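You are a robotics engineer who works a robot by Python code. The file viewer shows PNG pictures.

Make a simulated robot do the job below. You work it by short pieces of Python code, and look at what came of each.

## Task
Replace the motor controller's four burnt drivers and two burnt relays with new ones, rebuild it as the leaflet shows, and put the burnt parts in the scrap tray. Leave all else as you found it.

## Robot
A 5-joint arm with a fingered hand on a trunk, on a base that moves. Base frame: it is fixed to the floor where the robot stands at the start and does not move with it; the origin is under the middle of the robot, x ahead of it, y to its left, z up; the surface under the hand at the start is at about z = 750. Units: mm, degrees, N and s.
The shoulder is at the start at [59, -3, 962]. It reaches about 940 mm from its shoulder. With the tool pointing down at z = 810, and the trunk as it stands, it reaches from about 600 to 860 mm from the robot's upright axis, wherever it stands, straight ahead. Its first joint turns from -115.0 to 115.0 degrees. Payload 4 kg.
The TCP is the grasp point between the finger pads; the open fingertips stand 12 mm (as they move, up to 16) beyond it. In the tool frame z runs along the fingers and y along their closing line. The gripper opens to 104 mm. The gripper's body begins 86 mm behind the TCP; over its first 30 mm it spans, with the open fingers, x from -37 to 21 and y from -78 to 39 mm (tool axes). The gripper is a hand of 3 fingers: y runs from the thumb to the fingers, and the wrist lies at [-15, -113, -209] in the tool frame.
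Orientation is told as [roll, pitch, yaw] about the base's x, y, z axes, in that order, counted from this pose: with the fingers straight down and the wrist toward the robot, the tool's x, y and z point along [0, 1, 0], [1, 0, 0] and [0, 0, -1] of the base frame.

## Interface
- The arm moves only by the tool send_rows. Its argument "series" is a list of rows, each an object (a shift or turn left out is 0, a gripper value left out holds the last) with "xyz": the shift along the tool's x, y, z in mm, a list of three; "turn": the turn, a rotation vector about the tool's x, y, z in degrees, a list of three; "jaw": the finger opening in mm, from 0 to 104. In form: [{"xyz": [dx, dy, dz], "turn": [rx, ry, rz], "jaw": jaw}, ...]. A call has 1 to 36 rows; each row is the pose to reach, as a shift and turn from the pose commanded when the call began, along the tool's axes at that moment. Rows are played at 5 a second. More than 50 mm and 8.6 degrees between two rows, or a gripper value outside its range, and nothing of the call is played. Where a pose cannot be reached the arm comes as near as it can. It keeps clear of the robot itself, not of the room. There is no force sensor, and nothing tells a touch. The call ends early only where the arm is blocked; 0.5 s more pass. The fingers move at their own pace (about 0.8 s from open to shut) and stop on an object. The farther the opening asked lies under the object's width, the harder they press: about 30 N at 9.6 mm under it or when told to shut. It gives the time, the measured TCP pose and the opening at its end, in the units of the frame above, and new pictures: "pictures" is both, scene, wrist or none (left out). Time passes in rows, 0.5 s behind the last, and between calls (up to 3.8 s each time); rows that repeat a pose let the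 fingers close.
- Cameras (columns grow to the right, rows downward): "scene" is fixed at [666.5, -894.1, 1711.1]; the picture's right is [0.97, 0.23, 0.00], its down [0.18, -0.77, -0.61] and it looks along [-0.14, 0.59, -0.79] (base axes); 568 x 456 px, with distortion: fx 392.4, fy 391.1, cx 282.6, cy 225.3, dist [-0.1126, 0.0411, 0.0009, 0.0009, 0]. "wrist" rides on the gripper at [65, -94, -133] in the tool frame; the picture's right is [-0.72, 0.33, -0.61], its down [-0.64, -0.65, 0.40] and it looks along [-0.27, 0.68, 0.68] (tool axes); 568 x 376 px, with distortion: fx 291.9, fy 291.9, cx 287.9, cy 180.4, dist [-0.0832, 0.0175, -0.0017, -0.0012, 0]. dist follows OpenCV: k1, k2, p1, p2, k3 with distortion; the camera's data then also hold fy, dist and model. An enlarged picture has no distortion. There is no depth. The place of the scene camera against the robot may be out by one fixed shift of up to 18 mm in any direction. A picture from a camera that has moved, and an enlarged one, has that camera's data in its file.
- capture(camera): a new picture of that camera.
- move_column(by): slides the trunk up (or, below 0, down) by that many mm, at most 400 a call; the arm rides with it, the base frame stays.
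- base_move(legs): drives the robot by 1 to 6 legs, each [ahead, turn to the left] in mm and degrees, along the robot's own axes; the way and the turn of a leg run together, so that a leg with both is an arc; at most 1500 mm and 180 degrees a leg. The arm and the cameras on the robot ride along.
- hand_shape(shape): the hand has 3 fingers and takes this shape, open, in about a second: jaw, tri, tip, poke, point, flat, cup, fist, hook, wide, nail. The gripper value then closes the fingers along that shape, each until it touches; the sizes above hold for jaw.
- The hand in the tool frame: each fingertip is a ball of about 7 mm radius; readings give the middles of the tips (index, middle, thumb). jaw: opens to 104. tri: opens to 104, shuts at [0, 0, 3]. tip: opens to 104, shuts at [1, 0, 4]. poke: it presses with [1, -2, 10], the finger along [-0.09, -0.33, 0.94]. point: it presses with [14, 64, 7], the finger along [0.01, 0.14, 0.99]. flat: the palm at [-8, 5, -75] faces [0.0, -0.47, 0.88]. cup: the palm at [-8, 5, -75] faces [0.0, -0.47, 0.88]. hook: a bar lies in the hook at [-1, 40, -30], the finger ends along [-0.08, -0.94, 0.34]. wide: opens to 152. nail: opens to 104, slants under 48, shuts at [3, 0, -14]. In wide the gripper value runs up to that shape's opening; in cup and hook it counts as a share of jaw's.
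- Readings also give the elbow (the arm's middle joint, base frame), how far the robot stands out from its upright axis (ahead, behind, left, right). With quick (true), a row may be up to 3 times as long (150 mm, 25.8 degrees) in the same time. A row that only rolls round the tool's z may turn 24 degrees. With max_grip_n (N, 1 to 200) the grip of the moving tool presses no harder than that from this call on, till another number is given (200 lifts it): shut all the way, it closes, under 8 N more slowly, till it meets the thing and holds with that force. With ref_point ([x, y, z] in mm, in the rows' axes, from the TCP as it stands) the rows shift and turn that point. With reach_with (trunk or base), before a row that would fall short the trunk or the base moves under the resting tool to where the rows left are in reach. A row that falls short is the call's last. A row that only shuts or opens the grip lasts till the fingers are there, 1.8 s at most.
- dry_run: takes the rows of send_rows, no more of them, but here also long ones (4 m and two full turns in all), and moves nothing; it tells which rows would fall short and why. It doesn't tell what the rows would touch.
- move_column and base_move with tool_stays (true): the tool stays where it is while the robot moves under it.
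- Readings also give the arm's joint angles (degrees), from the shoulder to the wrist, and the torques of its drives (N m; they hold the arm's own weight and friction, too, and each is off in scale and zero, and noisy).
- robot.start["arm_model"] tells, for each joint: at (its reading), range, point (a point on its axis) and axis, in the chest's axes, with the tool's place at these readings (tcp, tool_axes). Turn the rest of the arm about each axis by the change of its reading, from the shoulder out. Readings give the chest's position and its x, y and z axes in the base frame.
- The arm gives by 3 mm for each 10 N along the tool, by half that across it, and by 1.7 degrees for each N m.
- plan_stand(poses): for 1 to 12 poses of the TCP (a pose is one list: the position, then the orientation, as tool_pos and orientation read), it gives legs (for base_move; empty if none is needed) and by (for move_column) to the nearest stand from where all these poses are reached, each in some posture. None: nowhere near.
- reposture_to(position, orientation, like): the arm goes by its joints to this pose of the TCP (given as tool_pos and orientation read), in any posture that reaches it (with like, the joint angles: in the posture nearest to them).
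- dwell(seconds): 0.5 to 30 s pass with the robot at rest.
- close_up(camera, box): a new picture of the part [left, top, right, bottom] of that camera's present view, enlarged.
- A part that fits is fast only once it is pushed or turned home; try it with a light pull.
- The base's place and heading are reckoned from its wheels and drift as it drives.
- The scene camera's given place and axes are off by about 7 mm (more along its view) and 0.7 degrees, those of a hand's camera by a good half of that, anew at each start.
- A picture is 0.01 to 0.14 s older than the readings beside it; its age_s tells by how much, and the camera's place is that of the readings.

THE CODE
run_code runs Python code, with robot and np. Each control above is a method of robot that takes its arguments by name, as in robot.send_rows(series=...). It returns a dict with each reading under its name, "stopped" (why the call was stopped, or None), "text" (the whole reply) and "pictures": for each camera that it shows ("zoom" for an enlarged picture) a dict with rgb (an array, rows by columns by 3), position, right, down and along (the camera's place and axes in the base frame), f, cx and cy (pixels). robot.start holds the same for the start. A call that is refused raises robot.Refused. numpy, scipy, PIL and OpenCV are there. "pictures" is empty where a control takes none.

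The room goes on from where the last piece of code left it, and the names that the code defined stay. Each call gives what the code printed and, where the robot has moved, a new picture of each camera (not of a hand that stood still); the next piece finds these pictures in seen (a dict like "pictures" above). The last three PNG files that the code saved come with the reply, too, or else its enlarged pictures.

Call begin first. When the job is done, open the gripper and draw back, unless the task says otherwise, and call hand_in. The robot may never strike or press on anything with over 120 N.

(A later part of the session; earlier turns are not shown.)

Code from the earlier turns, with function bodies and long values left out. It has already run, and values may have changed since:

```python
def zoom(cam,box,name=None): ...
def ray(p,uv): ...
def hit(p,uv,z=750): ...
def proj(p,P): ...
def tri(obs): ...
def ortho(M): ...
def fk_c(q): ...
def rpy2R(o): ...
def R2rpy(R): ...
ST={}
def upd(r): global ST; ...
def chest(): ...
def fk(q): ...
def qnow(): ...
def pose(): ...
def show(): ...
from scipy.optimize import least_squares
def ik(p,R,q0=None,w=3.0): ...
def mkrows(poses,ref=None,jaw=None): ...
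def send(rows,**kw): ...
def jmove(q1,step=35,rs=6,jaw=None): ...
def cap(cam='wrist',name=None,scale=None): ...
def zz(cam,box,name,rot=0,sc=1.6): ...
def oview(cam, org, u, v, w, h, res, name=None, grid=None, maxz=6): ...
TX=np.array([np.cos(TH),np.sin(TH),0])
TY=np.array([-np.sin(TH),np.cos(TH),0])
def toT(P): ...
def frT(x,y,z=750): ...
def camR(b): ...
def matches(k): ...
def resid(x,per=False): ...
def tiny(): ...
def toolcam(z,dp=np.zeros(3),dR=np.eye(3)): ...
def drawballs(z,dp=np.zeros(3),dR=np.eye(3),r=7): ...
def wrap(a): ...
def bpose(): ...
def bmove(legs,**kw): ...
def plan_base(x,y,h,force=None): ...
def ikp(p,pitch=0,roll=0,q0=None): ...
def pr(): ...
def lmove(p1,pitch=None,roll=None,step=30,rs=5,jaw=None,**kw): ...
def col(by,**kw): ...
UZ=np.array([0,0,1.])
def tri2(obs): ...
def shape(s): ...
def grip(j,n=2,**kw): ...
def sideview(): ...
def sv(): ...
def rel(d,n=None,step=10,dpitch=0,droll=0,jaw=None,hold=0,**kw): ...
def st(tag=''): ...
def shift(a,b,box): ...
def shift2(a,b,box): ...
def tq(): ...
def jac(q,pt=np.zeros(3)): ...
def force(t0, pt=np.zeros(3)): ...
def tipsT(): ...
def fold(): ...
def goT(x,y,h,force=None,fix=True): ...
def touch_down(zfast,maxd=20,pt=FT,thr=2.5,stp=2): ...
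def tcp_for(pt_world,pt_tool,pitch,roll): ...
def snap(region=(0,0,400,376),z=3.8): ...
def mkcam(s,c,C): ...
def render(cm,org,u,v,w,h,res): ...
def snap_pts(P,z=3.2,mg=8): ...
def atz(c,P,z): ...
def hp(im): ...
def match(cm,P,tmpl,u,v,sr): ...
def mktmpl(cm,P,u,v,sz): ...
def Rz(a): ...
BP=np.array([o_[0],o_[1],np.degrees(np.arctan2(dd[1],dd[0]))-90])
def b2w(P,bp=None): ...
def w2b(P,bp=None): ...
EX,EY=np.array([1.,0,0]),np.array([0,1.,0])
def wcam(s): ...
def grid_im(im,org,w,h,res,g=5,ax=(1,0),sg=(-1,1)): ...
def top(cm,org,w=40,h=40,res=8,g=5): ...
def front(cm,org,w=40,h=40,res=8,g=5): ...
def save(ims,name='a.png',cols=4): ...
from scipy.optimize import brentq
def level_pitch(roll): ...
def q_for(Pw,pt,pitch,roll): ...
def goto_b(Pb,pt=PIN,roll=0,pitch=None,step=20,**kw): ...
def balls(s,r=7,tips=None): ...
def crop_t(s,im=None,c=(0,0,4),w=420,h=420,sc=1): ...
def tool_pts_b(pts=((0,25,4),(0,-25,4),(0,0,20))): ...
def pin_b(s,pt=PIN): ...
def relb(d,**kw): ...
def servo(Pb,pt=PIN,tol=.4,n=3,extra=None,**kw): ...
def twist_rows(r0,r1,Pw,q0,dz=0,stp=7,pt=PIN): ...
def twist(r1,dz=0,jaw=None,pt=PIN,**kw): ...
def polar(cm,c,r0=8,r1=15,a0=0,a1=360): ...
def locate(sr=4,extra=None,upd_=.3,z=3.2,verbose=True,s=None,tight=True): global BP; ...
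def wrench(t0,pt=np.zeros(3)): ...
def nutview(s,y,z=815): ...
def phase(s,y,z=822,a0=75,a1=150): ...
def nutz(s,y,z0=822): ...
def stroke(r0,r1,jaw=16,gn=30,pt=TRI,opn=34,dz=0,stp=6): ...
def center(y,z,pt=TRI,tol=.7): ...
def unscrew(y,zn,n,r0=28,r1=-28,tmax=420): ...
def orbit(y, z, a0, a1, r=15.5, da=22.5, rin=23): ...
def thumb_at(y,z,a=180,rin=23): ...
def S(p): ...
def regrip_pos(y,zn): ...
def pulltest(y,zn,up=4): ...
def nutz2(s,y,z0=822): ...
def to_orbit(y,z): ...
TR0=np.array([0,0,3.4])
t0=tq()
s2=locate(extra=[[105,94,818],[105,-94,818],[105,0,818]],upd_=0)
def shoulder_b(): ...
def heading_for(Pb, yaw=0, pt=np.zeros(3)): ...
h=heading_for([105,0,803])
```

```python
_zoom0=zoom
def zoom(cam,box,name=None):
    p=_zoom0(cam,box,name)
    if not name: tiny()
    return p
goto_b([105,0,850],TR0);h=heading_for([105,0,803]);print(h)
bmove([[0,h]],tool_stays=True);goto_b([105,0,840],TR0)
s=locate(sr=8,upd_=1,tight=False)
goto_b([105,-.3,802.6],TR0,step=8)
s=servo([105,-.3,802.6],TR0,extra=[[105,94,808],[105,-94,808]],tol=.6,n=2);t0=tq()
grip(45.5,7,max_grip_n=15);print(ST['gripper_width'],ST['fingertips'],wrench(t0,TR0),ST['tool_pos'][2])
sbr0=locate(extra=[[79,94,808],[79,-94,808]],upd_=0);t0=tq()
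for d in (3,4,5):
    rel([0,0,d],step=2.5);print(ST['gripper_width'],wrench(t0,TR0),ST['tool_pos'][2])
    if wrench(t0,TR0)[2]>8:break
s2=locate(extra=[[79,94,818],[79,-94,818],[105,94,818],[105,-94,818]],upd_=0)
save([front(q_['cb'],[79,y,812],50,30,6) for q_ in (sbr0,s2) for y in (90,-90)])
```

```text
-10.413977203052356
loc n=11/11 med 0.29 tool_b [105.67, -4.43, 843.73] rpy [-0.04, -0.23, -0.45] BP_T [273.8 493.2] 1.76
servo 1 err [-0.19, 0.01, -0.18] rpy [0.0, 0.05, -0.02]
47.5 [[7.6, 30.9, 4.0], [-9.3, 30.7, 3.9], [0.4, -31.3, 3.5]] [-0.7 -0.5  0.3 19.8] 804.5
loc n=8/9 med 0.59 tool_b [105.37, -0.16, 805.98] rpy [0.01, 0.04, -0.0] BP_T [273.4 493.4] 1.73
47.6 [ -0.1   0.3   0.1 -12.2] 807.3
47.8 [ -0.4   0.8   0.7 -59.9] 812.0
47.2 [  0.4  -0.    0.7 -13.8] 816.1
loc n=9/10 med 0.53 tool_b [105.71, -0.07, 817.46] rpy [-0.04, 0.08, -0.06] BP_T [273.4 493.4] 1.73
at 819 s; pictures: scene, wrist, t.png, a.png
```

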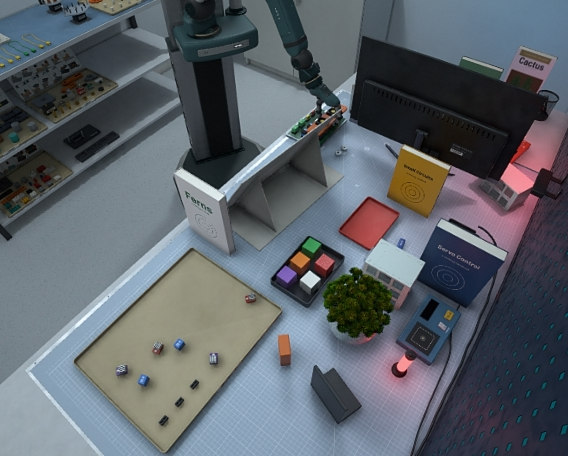

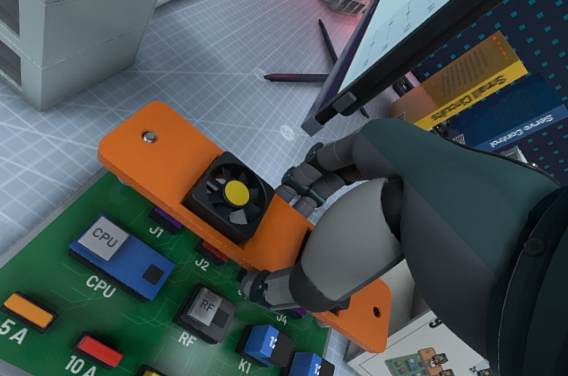

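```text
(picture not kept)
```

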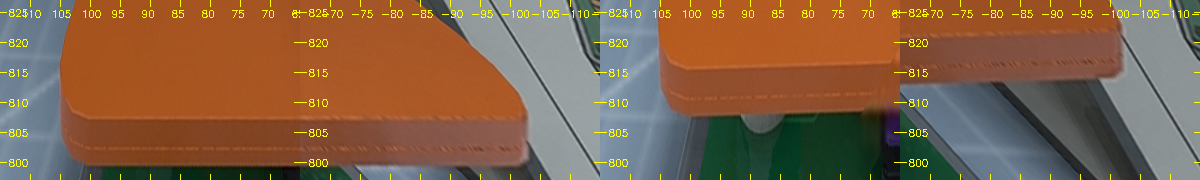

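```python
rel([0,0,14],step=3);print(wrench(t0,TR0))
sa=locate(extra=[[79,94,830],[79,-94,830]],upd_=0)
upd(robot.dwell(seconds=3))
sb=locate(extra=[[79,94,830],[79,-94,830]],upd_=0);print(ST['gripper_width'])
save([front(q_['cb'],[79,y,830],50,30,6) for q_ in (sa,sb) for y in (90,-90)])
```

```text
[ 0.9  0.8 -0.  -0.6]
loc n=12/12 med 0.47 tool_b [105.57, -0.43, 832.38] rpy [-0.03, -0.02, -0.07] BP_T [273.4 493.4] 1.73
loc n=12/12 med 0.46 tool_b [105.65, -0.31, 832.27] rpy [-0.03, -0.02, -0.07] BP_T [273.4 493.4] 1.73
47.3
at 823 s; pictures: scene, wrist, t.png, a.png
```

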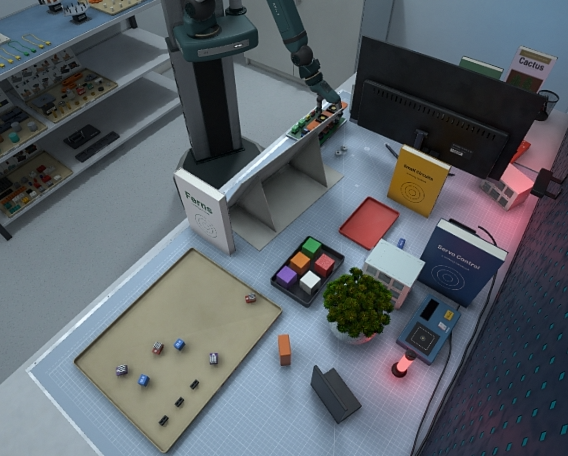

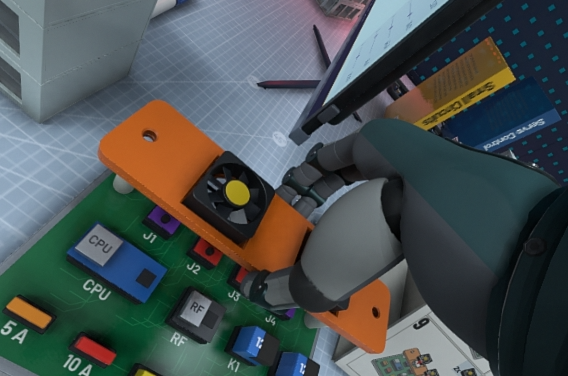

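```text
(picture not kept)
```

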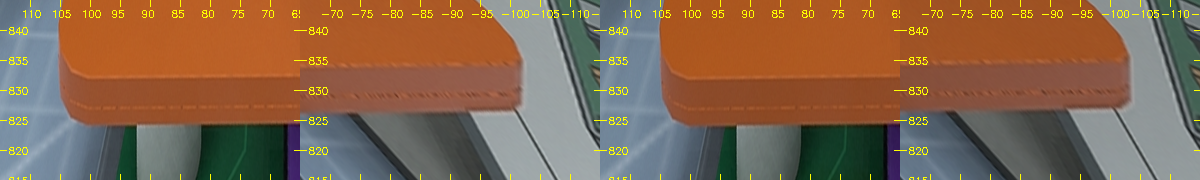

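```python
def carry(z=900,r=440):
    b=bpose();P=np.r_[b[:2],0]+Rz(b[2])@np.array([r,15,z]);return lmove(P,0,0,step=25)
rel([0,0,50],step=15);lmove(frT(250,490,900),step=25);carry()
BOARD_T=toT([BP[0],BP[1],0])
goT(-200,-305,0,force=0);st()
```

```text
Traceback (most recent call last):
  File "code99", line 4, in <module>
    rel([0,0,50],step=15);lmove(frT(250,490,900),step=25);carry()
                                                          ~~~~~^^
  File "code99", line 3, in carry
    b=bpose();P=np.r_[b[:2],0]+Rz(b[2])@np.array([r,15,z]);return lmove(P,0,0,step=25)
                                                                  ~~~~~^^^^^^^^^^^^^^^
  File "code19", line 18, in lmove
    if not ok: raise Exception('no ik %s'%qe)
               ^^^^^^^^^^^^^^^^^^^^^^^^^^^^^^
Exception: no ik [  0.2  13.2 147.9 -18.1   0. ]
at 826 s; pictures: scene, wrist
```

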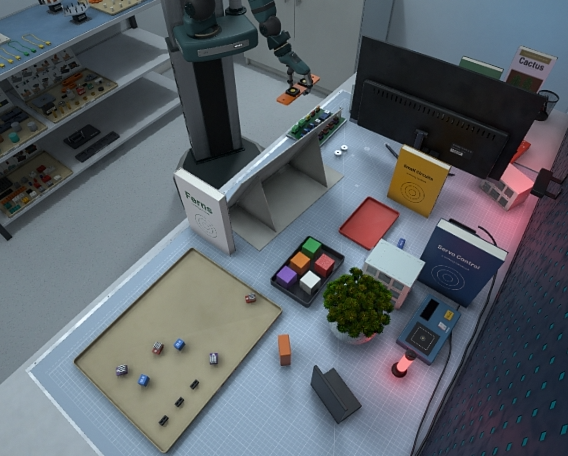

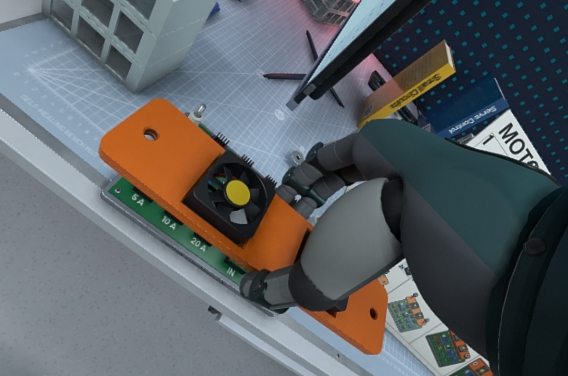

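```python
def carry(z=900,r=475):
    b=bpose();P=np.r_[b[:2],0]+Rz(b[2])@np.array([r,15,z]);return lmove(P,0,0,step=25)
carry();BOARD_T=toT([BP[0],BP[1],0])
goT(-240,-315,0,force=0);st()
```

```text
base T [-219.2 -319.3] h 0.2
 T [ 256.7 -305.5  898.7] ori [-0.2, 0.1, -22.3] w 46.5 tq [0.4, -11.64, -4.47, -0.75, 0.03]
at 840 s; pictures: scene, wrist
```

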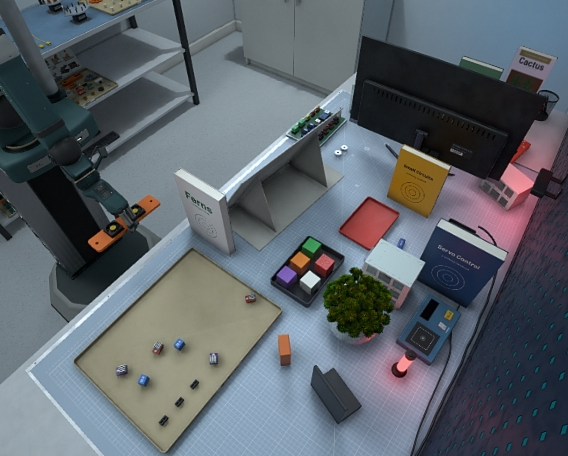

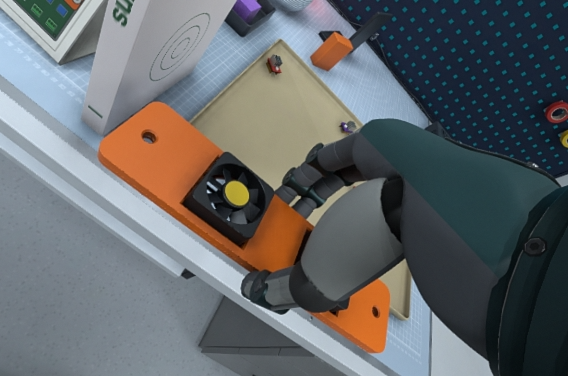

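```python
def topT(cm,x,y,z,w,h,res,g=10):
    im=render(cm,frT(x,y,z),-TY,TX,w,h,res);return grid_im(im,np.array([x,y,z]),w,h,res,g)
def gridpts(x,y,z,w,h,n=5): return np.array([frT(x+a,y+b,z) for a in np.linspace(-h/2,h/2,n) for b in np.linspace(-w/2,w/2,n)])
sT1=snap_pts(gridpts(560,-230,755,140,220),z=3)
lmove(frT(400,-330,850),step=25)
sT2=snap_pts(gridpts(560,-230,755,140,220),z=3)
save([topT(wcam(q_),540,-230,760,160,280,2.6,20) for q_ in (sT1,sT2)]);print(toT(wcam(sT1)['position']),toT(wcam(sT2)['position']))
```

```text
[ 156.8 -239.4 1039. ] [ 302.1 -259.4  989.1]
at 842 s; pictures: scene, wrist, t.png, a.png
```

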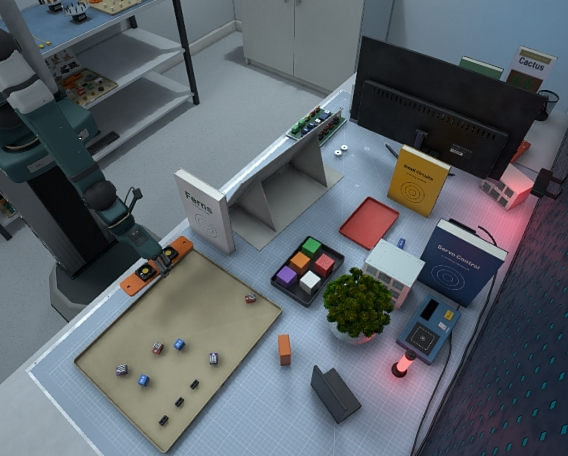

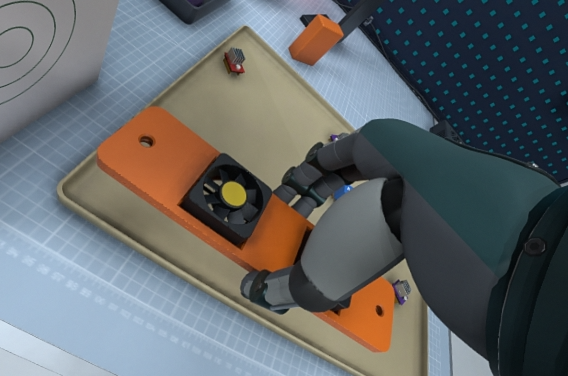

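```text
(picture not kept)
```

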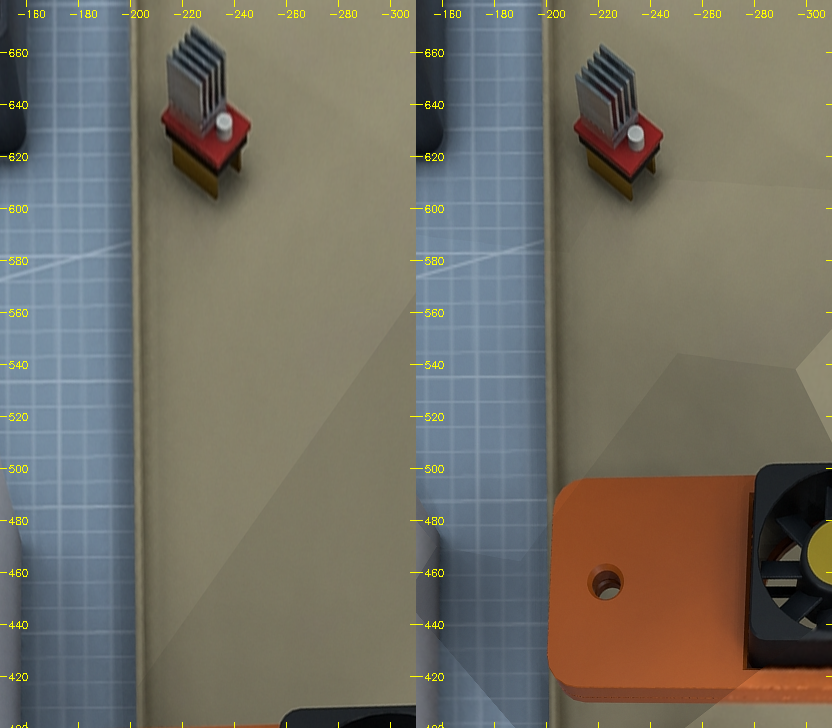

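```python
lmove(frT(425,-291,800),step=15);lmove(frT(425,-291,776),step=8);t0=tq()
for k in range(10):
    rel([0,0,-2]);F=force(t0);print(ST['tool_pos'][2],F)
    if F[2]<-3:break
sP=snap_pts(gridpts(425,-291,765,220,60),z=3)
save([front(dict(wcam(sP),position=toT(wcam(sP)['position']),right=toT(wcam(sP)['right']),down=toT(wcam(sP)['down']),along=toT(wcam(sP)['along'])),[399,-291,760],240,40,5,10)])
```

```text
774.4 [-1.   0.6  0.7]
772.6 [0.  0.6 0.1]
771.6 [-0.9  0.2  1.1]
769.5 [-1.3  0.3  1.2]
767.5 [-0.5  0.9 -0.6]
767.0 [-1.4 -0.2 -3.1]
at 849 s; pictures: scene, wrist, t.png, a.png
```

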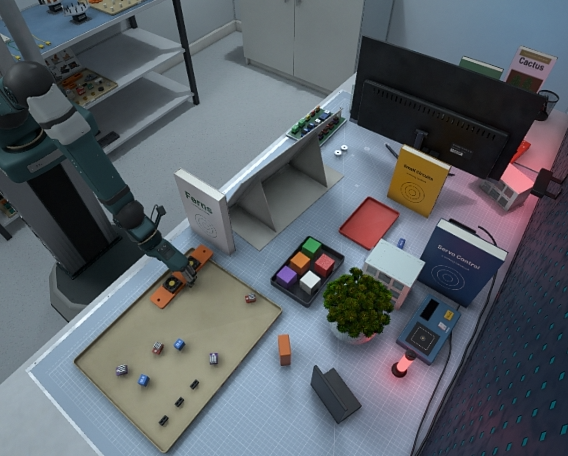

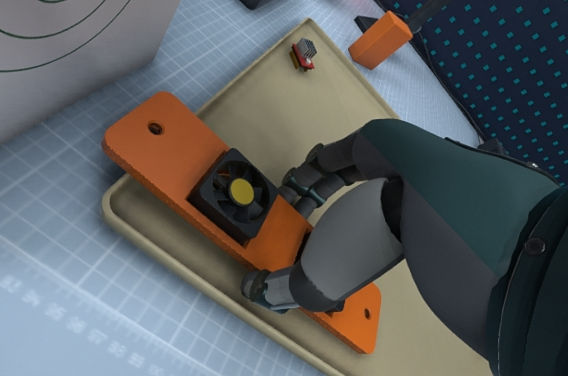

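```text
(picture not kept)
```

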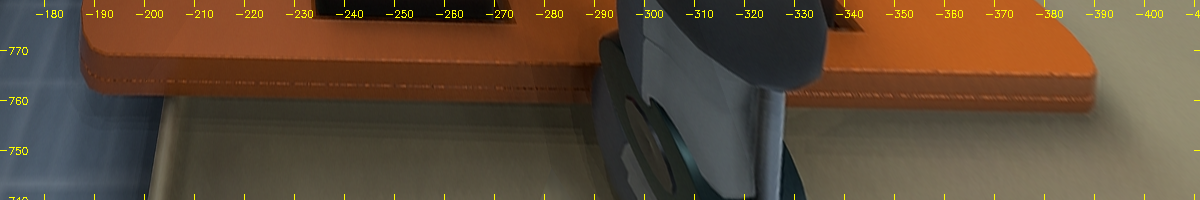

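```python
grip(64,3);BRIDGE_REL=dict(p=pose()[0].copy(),base=bpose().copy())
sP2=snap_pts(gridpts(425,-291,765,220,60),z=3)
rel([0,0,80],step=15)
lmove(frT(430,-600,880),10,0,step=30);st()
sT3=snap_pts(gridpts(560,-480,760,240,220),z=3.5)
def Tcam(cm): return dict(cm,position=toT(cm['position']),right=toT(cm['right']),down=toT(cm['down']),along=toT(cm['along']))
save([front(Tcam(wcam(sP2)),[399,-291,760],240,40,5,10)],'b.png')
save([topT(wcam(sT3),560,-480,765,260,240,4,20)])
```

```text
T [ 428.  -598.8  881.8] ori [0.0, 9.9, -49.4] w 64.6 tq [1.03, -20.29, -6.49, -0.47, 0.07]
at 855 s; pictures: scene, wrist, t.png, b.png, a.png
```

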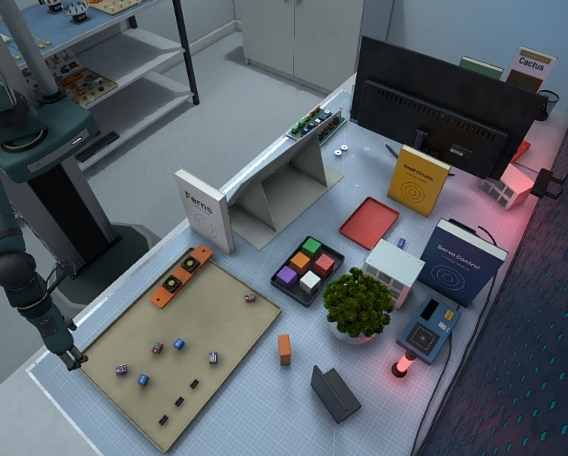

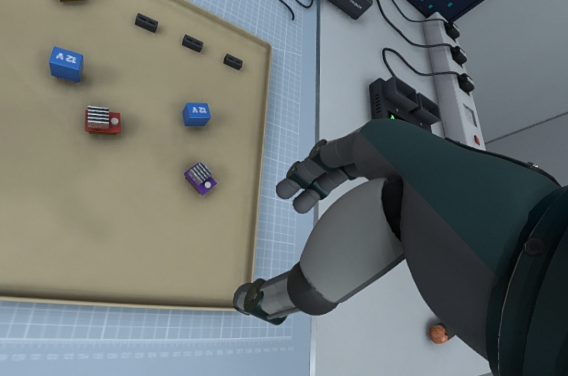

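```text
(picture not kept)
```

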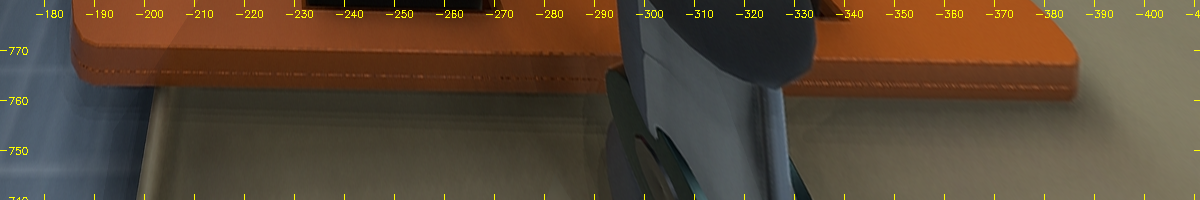

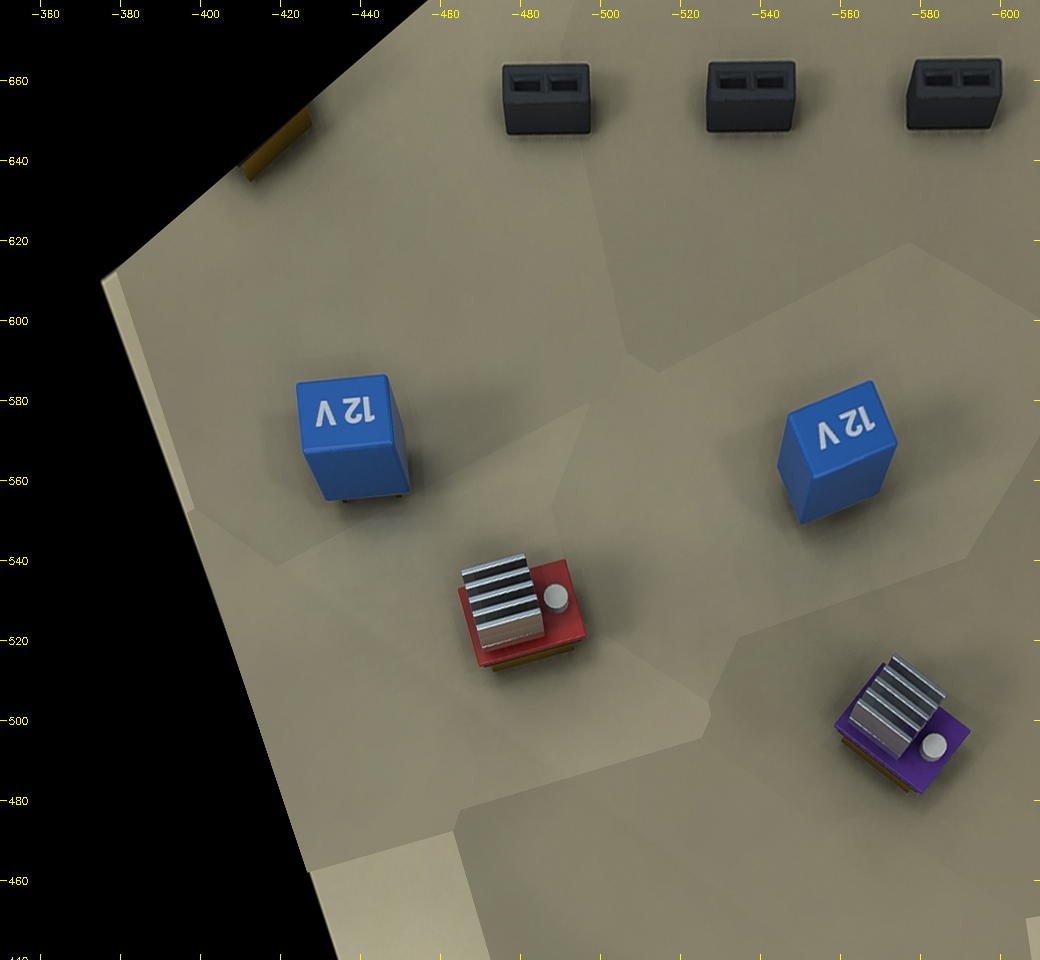

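```python
lmove(frT(470,-510,800),-25,0,step=25,jaw=30);st()
sT4=snap_pts(np.array([frT(527,-480,765),frT(565,-440,765),frT(500,-576,765)]),z=6,mg=25)
lmove(frT(500,-520,830),20,0,step=25);st()
sT5=snap_pts(np.array([frT(527,-480,765),frT(565,-440,765),frT(500,-576,765)]),z=6,mg=25)
def crop_w(cm,P,w=360,h=360,up=True):
    # upright perspective view round P; returns picture and its camera
    c=cm['position'];a=P-c;L=np.linalg.norm(a);a/=L;r=np.cross(a,UZ);r/=np.linalg.norm(r);u=np.cross(r,a)
    res=w/44;im=render(cm,P,r,u,w/res,h/res,res);return im,dict(rgb=im,position=c,right=r,down=-u,along=a,f=res*L,cx=w/2-.5,cy=h/2-.5)
CV={}
for i,s_ in enumerate((sT4,sT5,sT3)):
    CV['d',i]=crop_w(wcam(s_),frT(527,-480,765),440,440);CV['r',i]=crop_w(wcam(s_),frT(563,-441,768),440,440)
save([CV[k,i][0] for k in 'dr' for i in range(3)],cols=3)
```

```text
T [ 471.7 -511.1  798. ] ori [-0.2, -25.1, -40.6] w 28.4 tq [0.04, -19.03, -4.46, -0.89, 0.04]
 T [ 500.8 -521.   830.2] ori [0.0, 20.0, -40.6] w 28.4 tq [0.8, -22.47, -7.19, -0.32, 0.01]
at 860 s; pictures: scene, wrist, t.png, a.png
```

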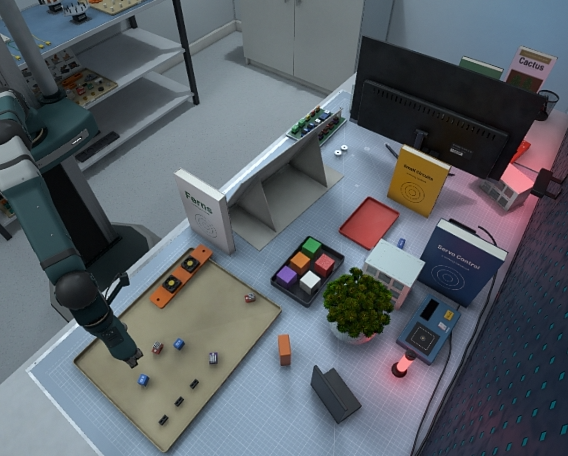

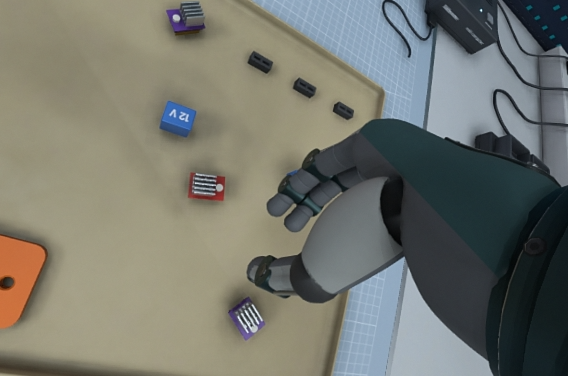

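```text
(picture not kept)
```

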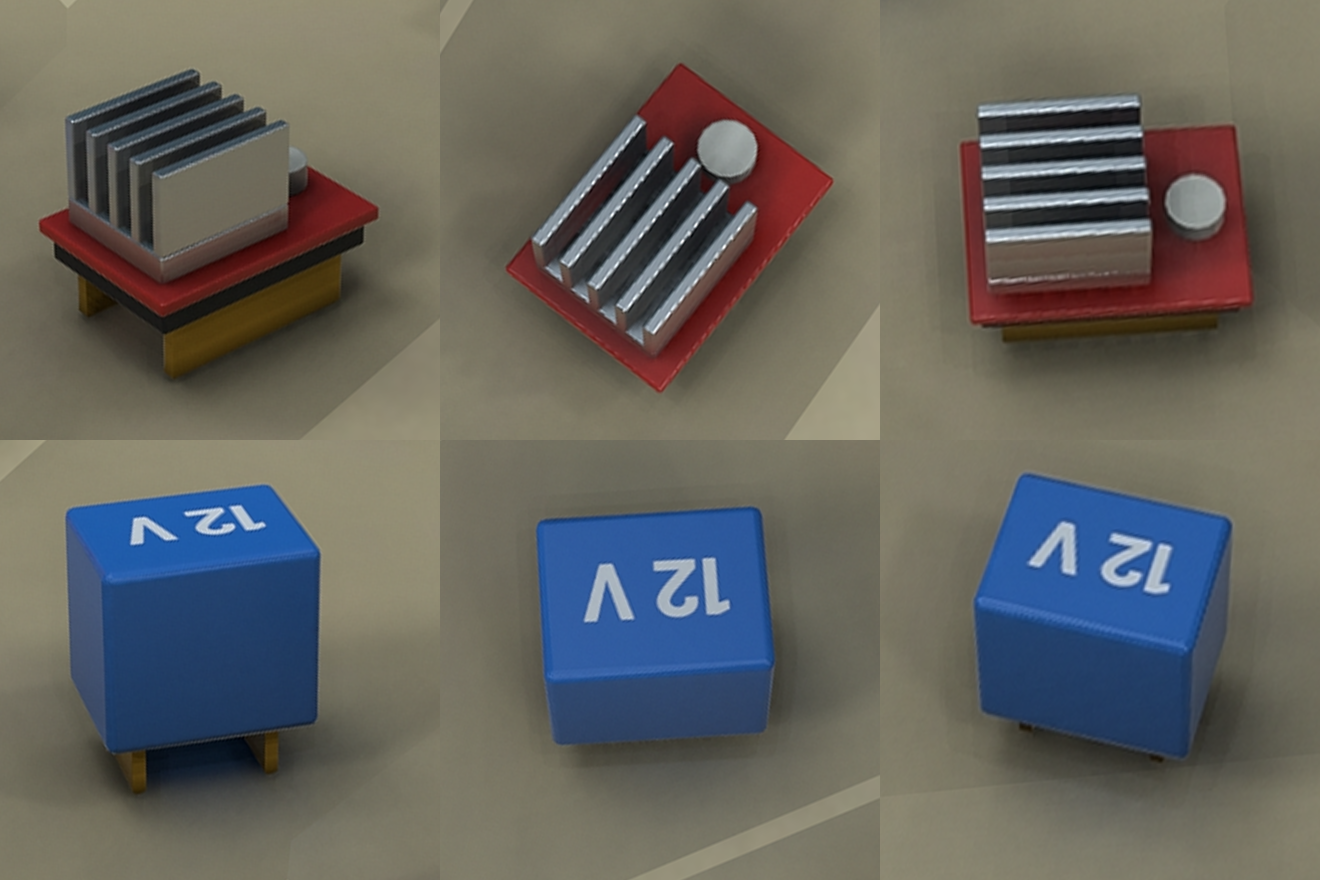

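```python
dobs={0:dict(ppp=(162,306),ppm=(39,220),pmp=(378,207),hpp=(160,177),hpm=(66,117),hmp=(288,124),hmm=(193,69),bpp=(176,380),bmp=(341,298),bpm=(84,316)),
1:dict(ppp=(222,390),ppm=(66,267),pmp=(393,180),pmm=(241,64),hpp=(213,336),hpm=(92,241),hmp=(317,208),hmm=(199,116),t=(287,148)),
2:dict(ppp=(91,321),ppm=(81,143),pmp=(372,303),pmm=(356,126),hpp=(106,240),hpm=(98,103),hmp=(270,230),hmm=(259,95),t=(316,200),bpp=(123,341),bmp=(338,327))}
def dmodel(m):
    L,W,zp,h0,h1,hw,zh,tx,tz,bl,bw=m;sg={'p':1,'m':-1};D={'t':(tx,0,tz)}
    for a in 'pm':
        for b in 'pm':
            D['p'+a+b]=(sg[a]*L,sg[b]*W,zp);D['h'+a+b]=(h1 if a=='p' else h0,sg[b]*hw,zh);D['b'+a+b]=(sg[a]*bl,sg[b]*bw,0)
    return {k:np.array(v) for k,v in D.items()}
def fitm(obs,key,model,m0,p0):
    n=len(m0)
    def f(x):
        D=model(x[:n]);R=Rz(x[n+3]);r=[]
        for i,o in obs.items():
            e=x[n+4+3*i:n+7+3*i]
            r+=list((proj(CV[key,i][1],[x[n:n+3]+e+R@D[k] for k in o])-np.array(list(o.values()))).ravel()/1.5)+list(e/.7)
        return np.array(r)
    so=least_squares(f,np.r_[m0,p0,np.zeros(9)]);print(np.round(so.x[:n],2).tolist(),toT(so.x[n:n+3]),so.x[n+3]+22.7,np.std(so.fun));return so.x[:n]
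DM=fitm(dobs,'d',dmodel,[13,10,10,-4,11,8,20,-8,13,10,8],np.r_[frT(527,-480,752),80])
robs={0:dict(tmp=(106,138),tmm=(319,109),tpp=(67,68),tpm=(272,45),lmp=(110,312),lmm=(317,281),bmp=(139,352),bmm=(272,332)),
1:dict(tmp=(105,237),tmm=(334,222),tpp=(97,80),tpm=(321,67),lmp=(114,304),lmm=(326,292)),
2:dict(tmp=(95,160),tmm=(309,208),tpp=(143,33),tpm=(352,78),lmp=(101,274),lmm=(307,319),bmp=(145,291),bmm=(278,321))}
def rmodel(m):
    L,W,zt,zl,bl,bw=m;sg={'p':1,'m':-1};D={}
    for a in 'pm':
        for b in 'pm':
            D['t'+a+b]=(sg[a]*L,sg[b]*W,zt);D['l'+a+b]=(sg[a]*L,sg[b]*W,zl);D['b'+a+b]=(sg[a]*bl,sg[b]*bw,0)
    return {k:np.array(v) for k,v in D.items()}
RM=fitm(robs,'r',rmodel,[8,11,25,6,4,7],np.r_[frT(563,-441,752),-18])
```

```text
[13.82, 9.86, 11.12, -3.73, 12.0, 7.32, 23.28, -8.9, 14.49, 10.93, 7.37] [ 526.5 -480.2  754.5] 105.42731082816283 0.7594641988139441
[8.06, 10.72, 26.31, 6.97, 4.84, 7.07] [ 565.6 -439.9  755. ] 5.685512830646264 0.6647669255257169
at 860 s; pictures: none, as the robot has not moved
```

```python
lmove(frT(400,-400,920),0,0);carry(950)
goT(-235,452,0,force=0)
lmove(frT(300,440,900),15,0)
s=locate(sr=30,upd_=1,tight=False)
lmove(b2w([45,-30,850]),5,0)
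sB1=locate(sr=5,upd_=.7,tight=False,extra=[[105,y,790] for y in (70,40,0,-40,-70)],z=4.5)
save([top(sB1['cb'],[85,0,776],220,100,6,10)])
```

```text
base T [-219.4  458. ] h -0.5
locate: too few 0
loc n=0/1 med 9.00 tool_b [24.31, -55.94, 898.37] rpy [0.06, 15.03, -5.8] BP_T [273.4 493.4] 1.73
locate: too few 0
loc n=0/1 med 9.00 tool_b [44.44, -32.25, 851.51] rpy [-0.12, 5.09, -2.81] BP_T [273.4 493.4] 1.73
at 880 s; pictures: scene, wrist, t.png, a.png
```

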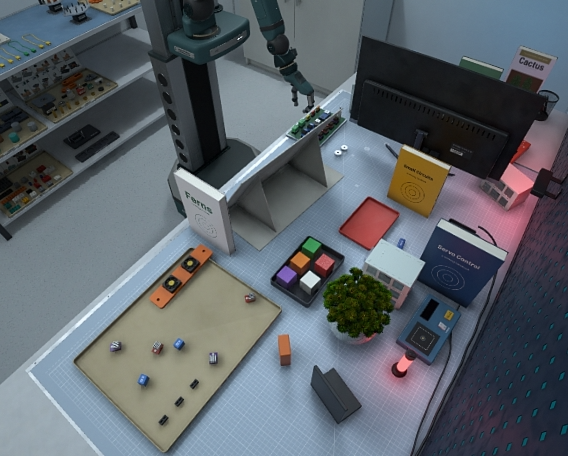

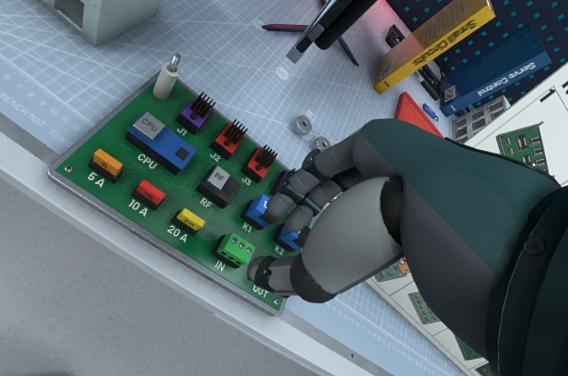

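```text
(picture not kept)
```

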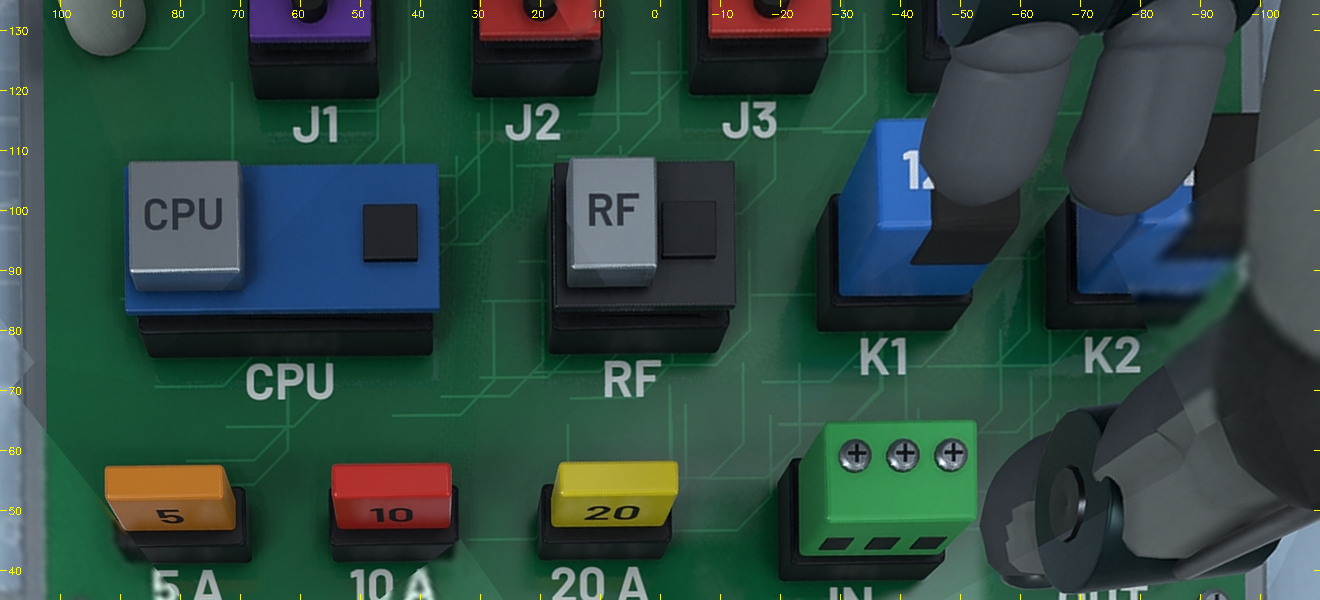

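```python
save([topT(wcam(q_),480,-550,768,160,160,2.4,20) for q_ in (sT3,sT4,sT5)]+[zoom('scene',[95,325,175,395])['rgb'][:384,:480]],'b.png')
s=locate(sr=48,upd_=1,tight=False,s=sB1)
sB1=locate(sr=5,upd_=.7,tight=False,extra=[[105,y,790] for y in (70,40,0,-40,-70)],z=4.5)
save([top(sB1['cb'],[85,0,776],220,100,6,10)])
```

```text
loc n=15/15 med 0.47 tool_b [7.71, -32.72, 850.96] rpy [-0.04, 5.14, -3.27] BP_T [309.9 494.8] 2.20
loc n=15/15 med 0.35 tool_b [7.68, -32.65, 851.03] rpy [-0.06, 5.14, -3.3] BP_T [309.9 494.7] 2.21
at 880 s; pictures: b.png, t.png, a.png
```

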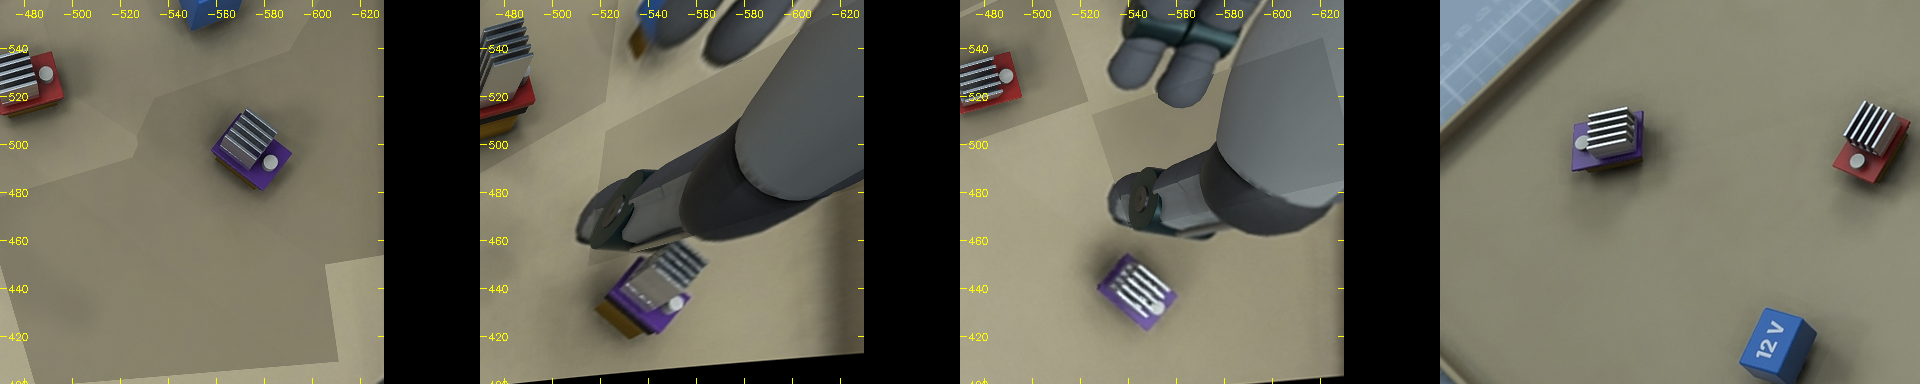

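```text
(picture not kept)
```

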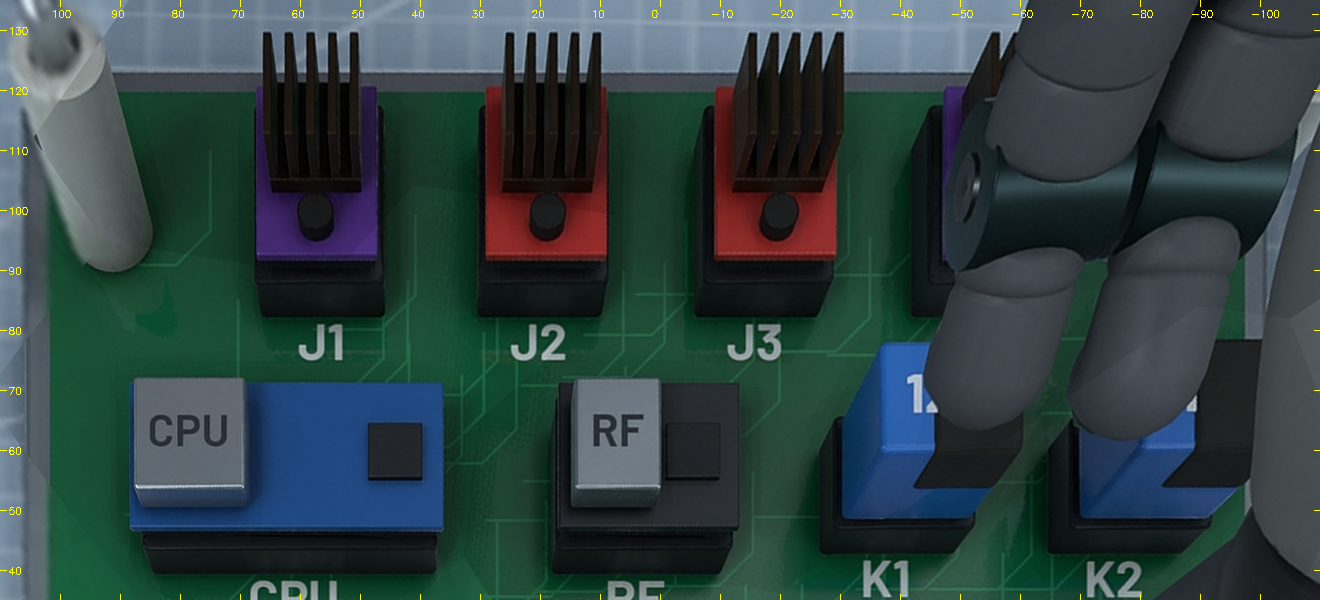

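```python
def box_edges(x0,x1,y0,y1,z0,z1):
    # edges with the normals of their two faces
    E=[];xs=(x0,x1);ys=(y0,y1);zs=(z0,z1);sg=(-1,1)
    for i in (0,1):
        for j in (0,1):
            E.append(((x0,ys[i],zs[j]),(x1,ys[i],zs[j]),(0,sg[i],0),(0,0,sg[j])))
            E.append(((xs[i],y0,zs[j]),(xs[i],y1,zs[j]),(sg[i],0,0),(0,0,sg[j])))
            E.append(((xs[i],ys[j],z0),(xs[i],ys[j],z1),(sg[i],0,0),(0,sg[j],0)))
    return [tuple(np.array(a,float) for a in e) for e in E]
DBOX=[(-14,14,-10,10,9.55,11.15),(-3.8,12.1,-7.4,7.4,11.15,23.3),(-13.2,13.2,-9.2,9.2,7,9.55),(-11,11,6.1,7.4,0,7),(-11,11,-7.4,-6.1,0,7),(-11.2,-6.6,-2.3,2.3,11.15,14.5)]
RBOX=[(-8.25,8.25,-11,11,7,26.4),(-5,5,5.9,7.1,0,7),(-5,5,-7.1,-5.9,0,7)]
def visible(Pm,cm_,boxes):
    # Pm: points in the model frame, cm_: camera place in the model frame
    vis=np.ones(len(Pm),bool);D=cm_-Pm
    for b in boxes:
        lo_=np.array(b[0::2])+.08;hi_=np.array(b[1::2])-.08
        with np.errstate(divide='ignore',invalid='ignore'):
            t1=(lo_-Pm)/D;t2=(hi_-Pm)/D
        tn=np.minimum(t1,t2).max(1);tf=np.maximum(t1,t2).min(1);vis&=~((tn<tf)&(tf>0))
    return vis
def edge_pts(boxes,cm,p,R,which=None,sp=1.2):
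    c=R.T@(cm['position']-p);out=[]
    for bi,b in enumerate(boxes):
        if which is not None and bi not in which:continue
        for a,e,n1,n2 in box_edges(*b):
            f1=n1@(c-a)>0;f2=n2@(c-a)>0
            if not(f1 or f2):continue
            L=np.linalg.norm(e-a);n=max(1,int(L/sp))
            for t in (np.arange(n)+.5)/n: out.append((*(a+(e-a)*t),*((e-a)/L),bi,f1 and f2))
    out=np.array(out);return out[visible(out[:,:3],c,boxes)]
def overlay(cm,parts,P,w=440,span=48,col=(255,255,0)):
    c=cm['position'];a=P-c;L=np.linalg.norm(a);a=a/L;r=np.cross(a,UZ);r/=np.linalg.norm(r);u=np.cross(r,a)
    res=w/span;im=render(cm,P,r,u,span,span,res);v=dict(rgb=im.copy(),position=c,right=r,down=-u,along=a,f=res*L,cx=w/2-.5,cy=w/2-.5)
    for boxes,p,R in parts:
        E=edge_pts(boxes,v,p,R)
        for q in proj(v,E[:,:3]@R.T+p): 
            if 0<=q[0]<w-1 and 0<=q[1]<w-1: im[int(round(q[1])),int(round(q[0]))]=col;im[min(w-1,int(round(q[1]))+1),int(round(q[0]))]=col
    return im,v
save([overlay(sB1['cb'],[(DBOX,np.array([105,y,766.3]),np.eye(3))],np.array([105,y,778.]))[0] for y in (57,19,-19)])
```

```text
at 880 s; pictures: a.png
```

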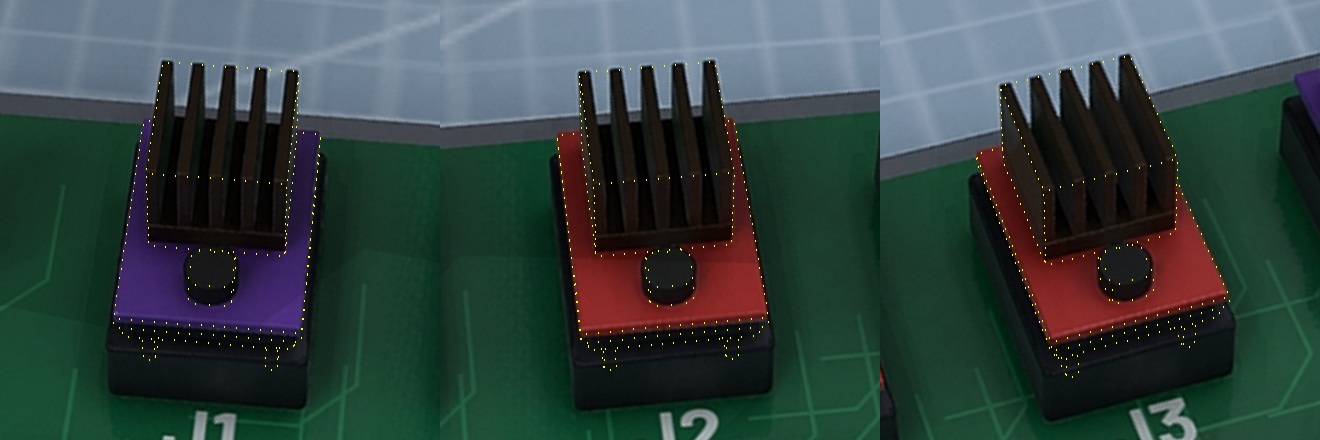

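```python
JY=dict(J1=57.,J2=19.,J3=-19.,J4=-57.);ZS=766.5
shape('tip');grip(27,2,max_grip_n=15)
goto_b([109,-19,820]);goto_b([109,-19,797],step=10)
s=servo([109,-19,795],extra=[[105,-19,780]],tol=.8,n=2)
relb([0,0,-9.5],step=4);s=servo([109,-19,785.5],extra=[[105,-19,780]],tol=.6,n=2);t0=tq()
grip(9,7,max_grip_n=15);print(ST['gripper_width'],ST['fingertips'],force(t0))
s2=locate(extra=[[105,-19,780]],upd_=0,z=5);print([np.round(s2['tool'][0]+s2['tool'][1]@np.array(t),1).tolist() for t in ST['fingertips']])
D3=[(DBOX,np.array([105,-19,ZS]),np.eye(3))]
save([overlay(q_['cb'],D3,np.array([105,-19,780.]),span=60)[0] for q_ in (s,s2)]+[zoom('scene',[295,95,345,135])['rgb'][:440]])
```

```text
servo 1 err [0.6, 0.08, -0.96] rpy [0.18, 0.01, -1.71]
servo 1 err [-0.22, -0.35, 0.24] rpy [0.25, 0.05, -1.7]
12.2 [[1.0, 12.0, 4.1], [-9.0, -1.5, -59.3], [0.3, -16.2, 3.1]] [ 0.3 -1.2  2.5]
loc n=9/9 med 0.43 tool_b [109.03, -19.32, 788.93] rpy [0.27, 0.13, -1.77] BP_T [310.4 495.2] 2.19
[[121.0, -18.7, 784.8], [107.4, -28.6, 848.2], [92.8, -18.5, 785.9]]
at 891 s; pictures: scene, wrist, t.png, a.png
```

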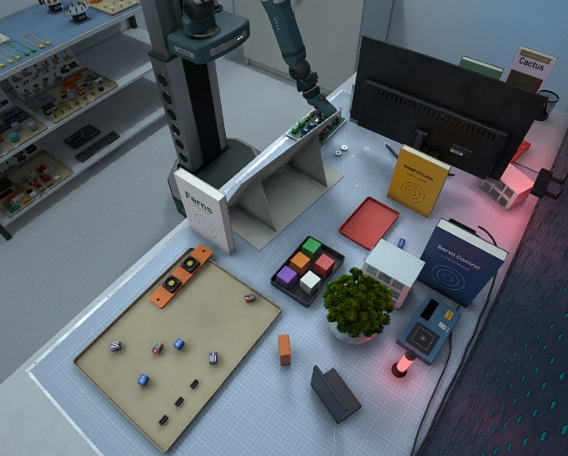

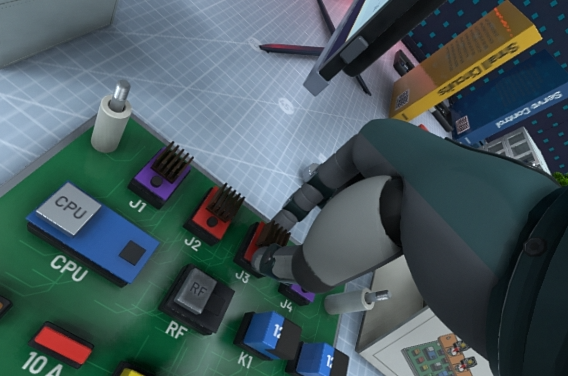

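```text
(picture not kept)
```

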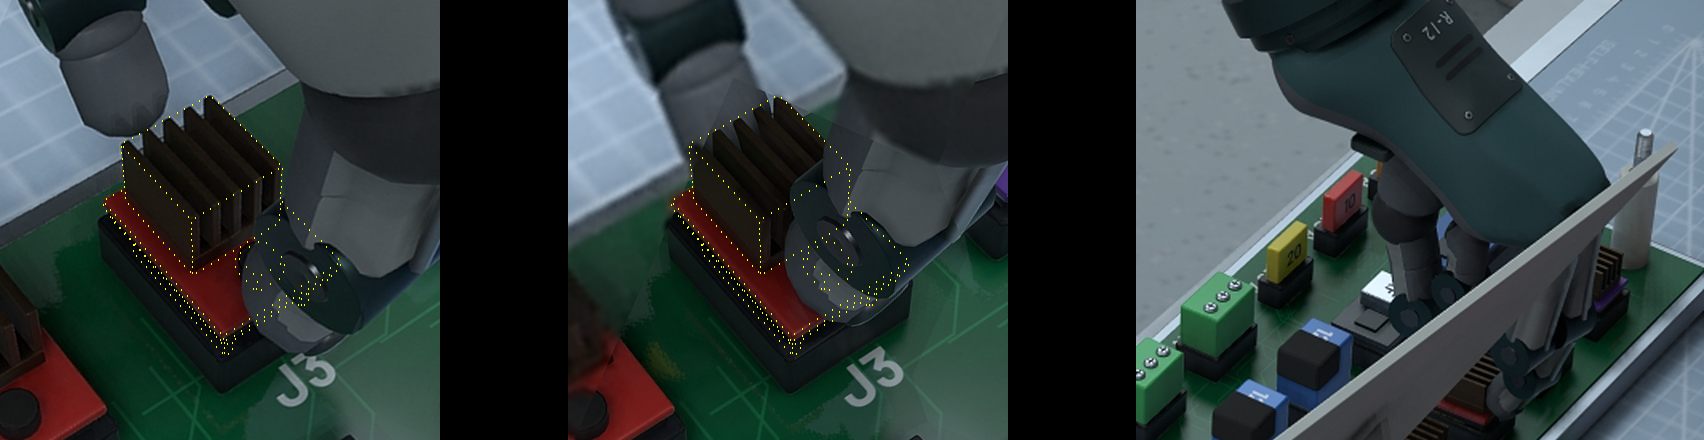

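```python
for k in range(7):
    rel([0,0,2.5]);print(k,ST['tool_pos'][2],ST['gripper_width'],ST['fingertips'][0],ST['fingertips'][2],force(t0))
s2=locate(extra=[[105,-19,780],[105,-19,795]],upd_=0,z=5)
save([overlay(s2['cb'],D3,np.array([105,-19,785.]),span=60)[0]])
```

```text
0 790.3 11.9 [1.0, 12.0, 4.1] [-0.7, -13.3, 3.5] [ 0.1 -0.5  5.5]
1 790.9 9.6 [1.0, 12.0, 4.1] [-0.7, -13.3, 3.5] [ 0.  -0.1  8.2]
2 798.8 11.9 [0.8, 10.0, 3.1] [0.6, -12.5, 2.3] [-0.5  0.  -1.4]
3 801.3 7.0 [1.4, 7.1, 3.5] [1.3, -10.2, 2.6] [-1.6 -0.2 -2.1]
4 801.8 7.3 [0.2, 11.8, 4.2] [-0.3, -12.2, 4.1] [-0.1 -0.4 -0.1]
5 804.4 9.5 [0.2, 11.8, 4.2] [-0.6, -13.0, 2.9] [-0.7 -0.2  0.7]
6 805.2 9.5 [0.2, 11.8, 4.2] [-0.6, -13.0, 2.9] [ 0.7  0.  -1.3]
loc n=10/10 med 0.41 tool_b [108.76, -18.92, 807.37] rpy [0.19, 0.06, -1.71] BP_T [310.4 495.2] 2.19
at 896 s; pictures: scene, wrist, t.png, a.png
```

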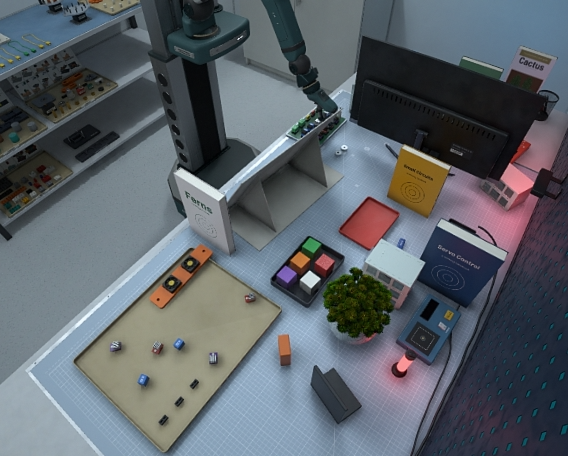

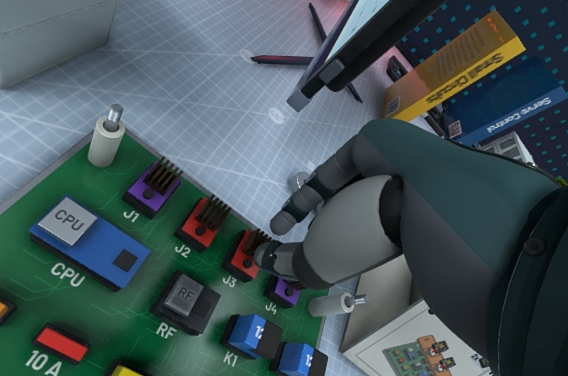

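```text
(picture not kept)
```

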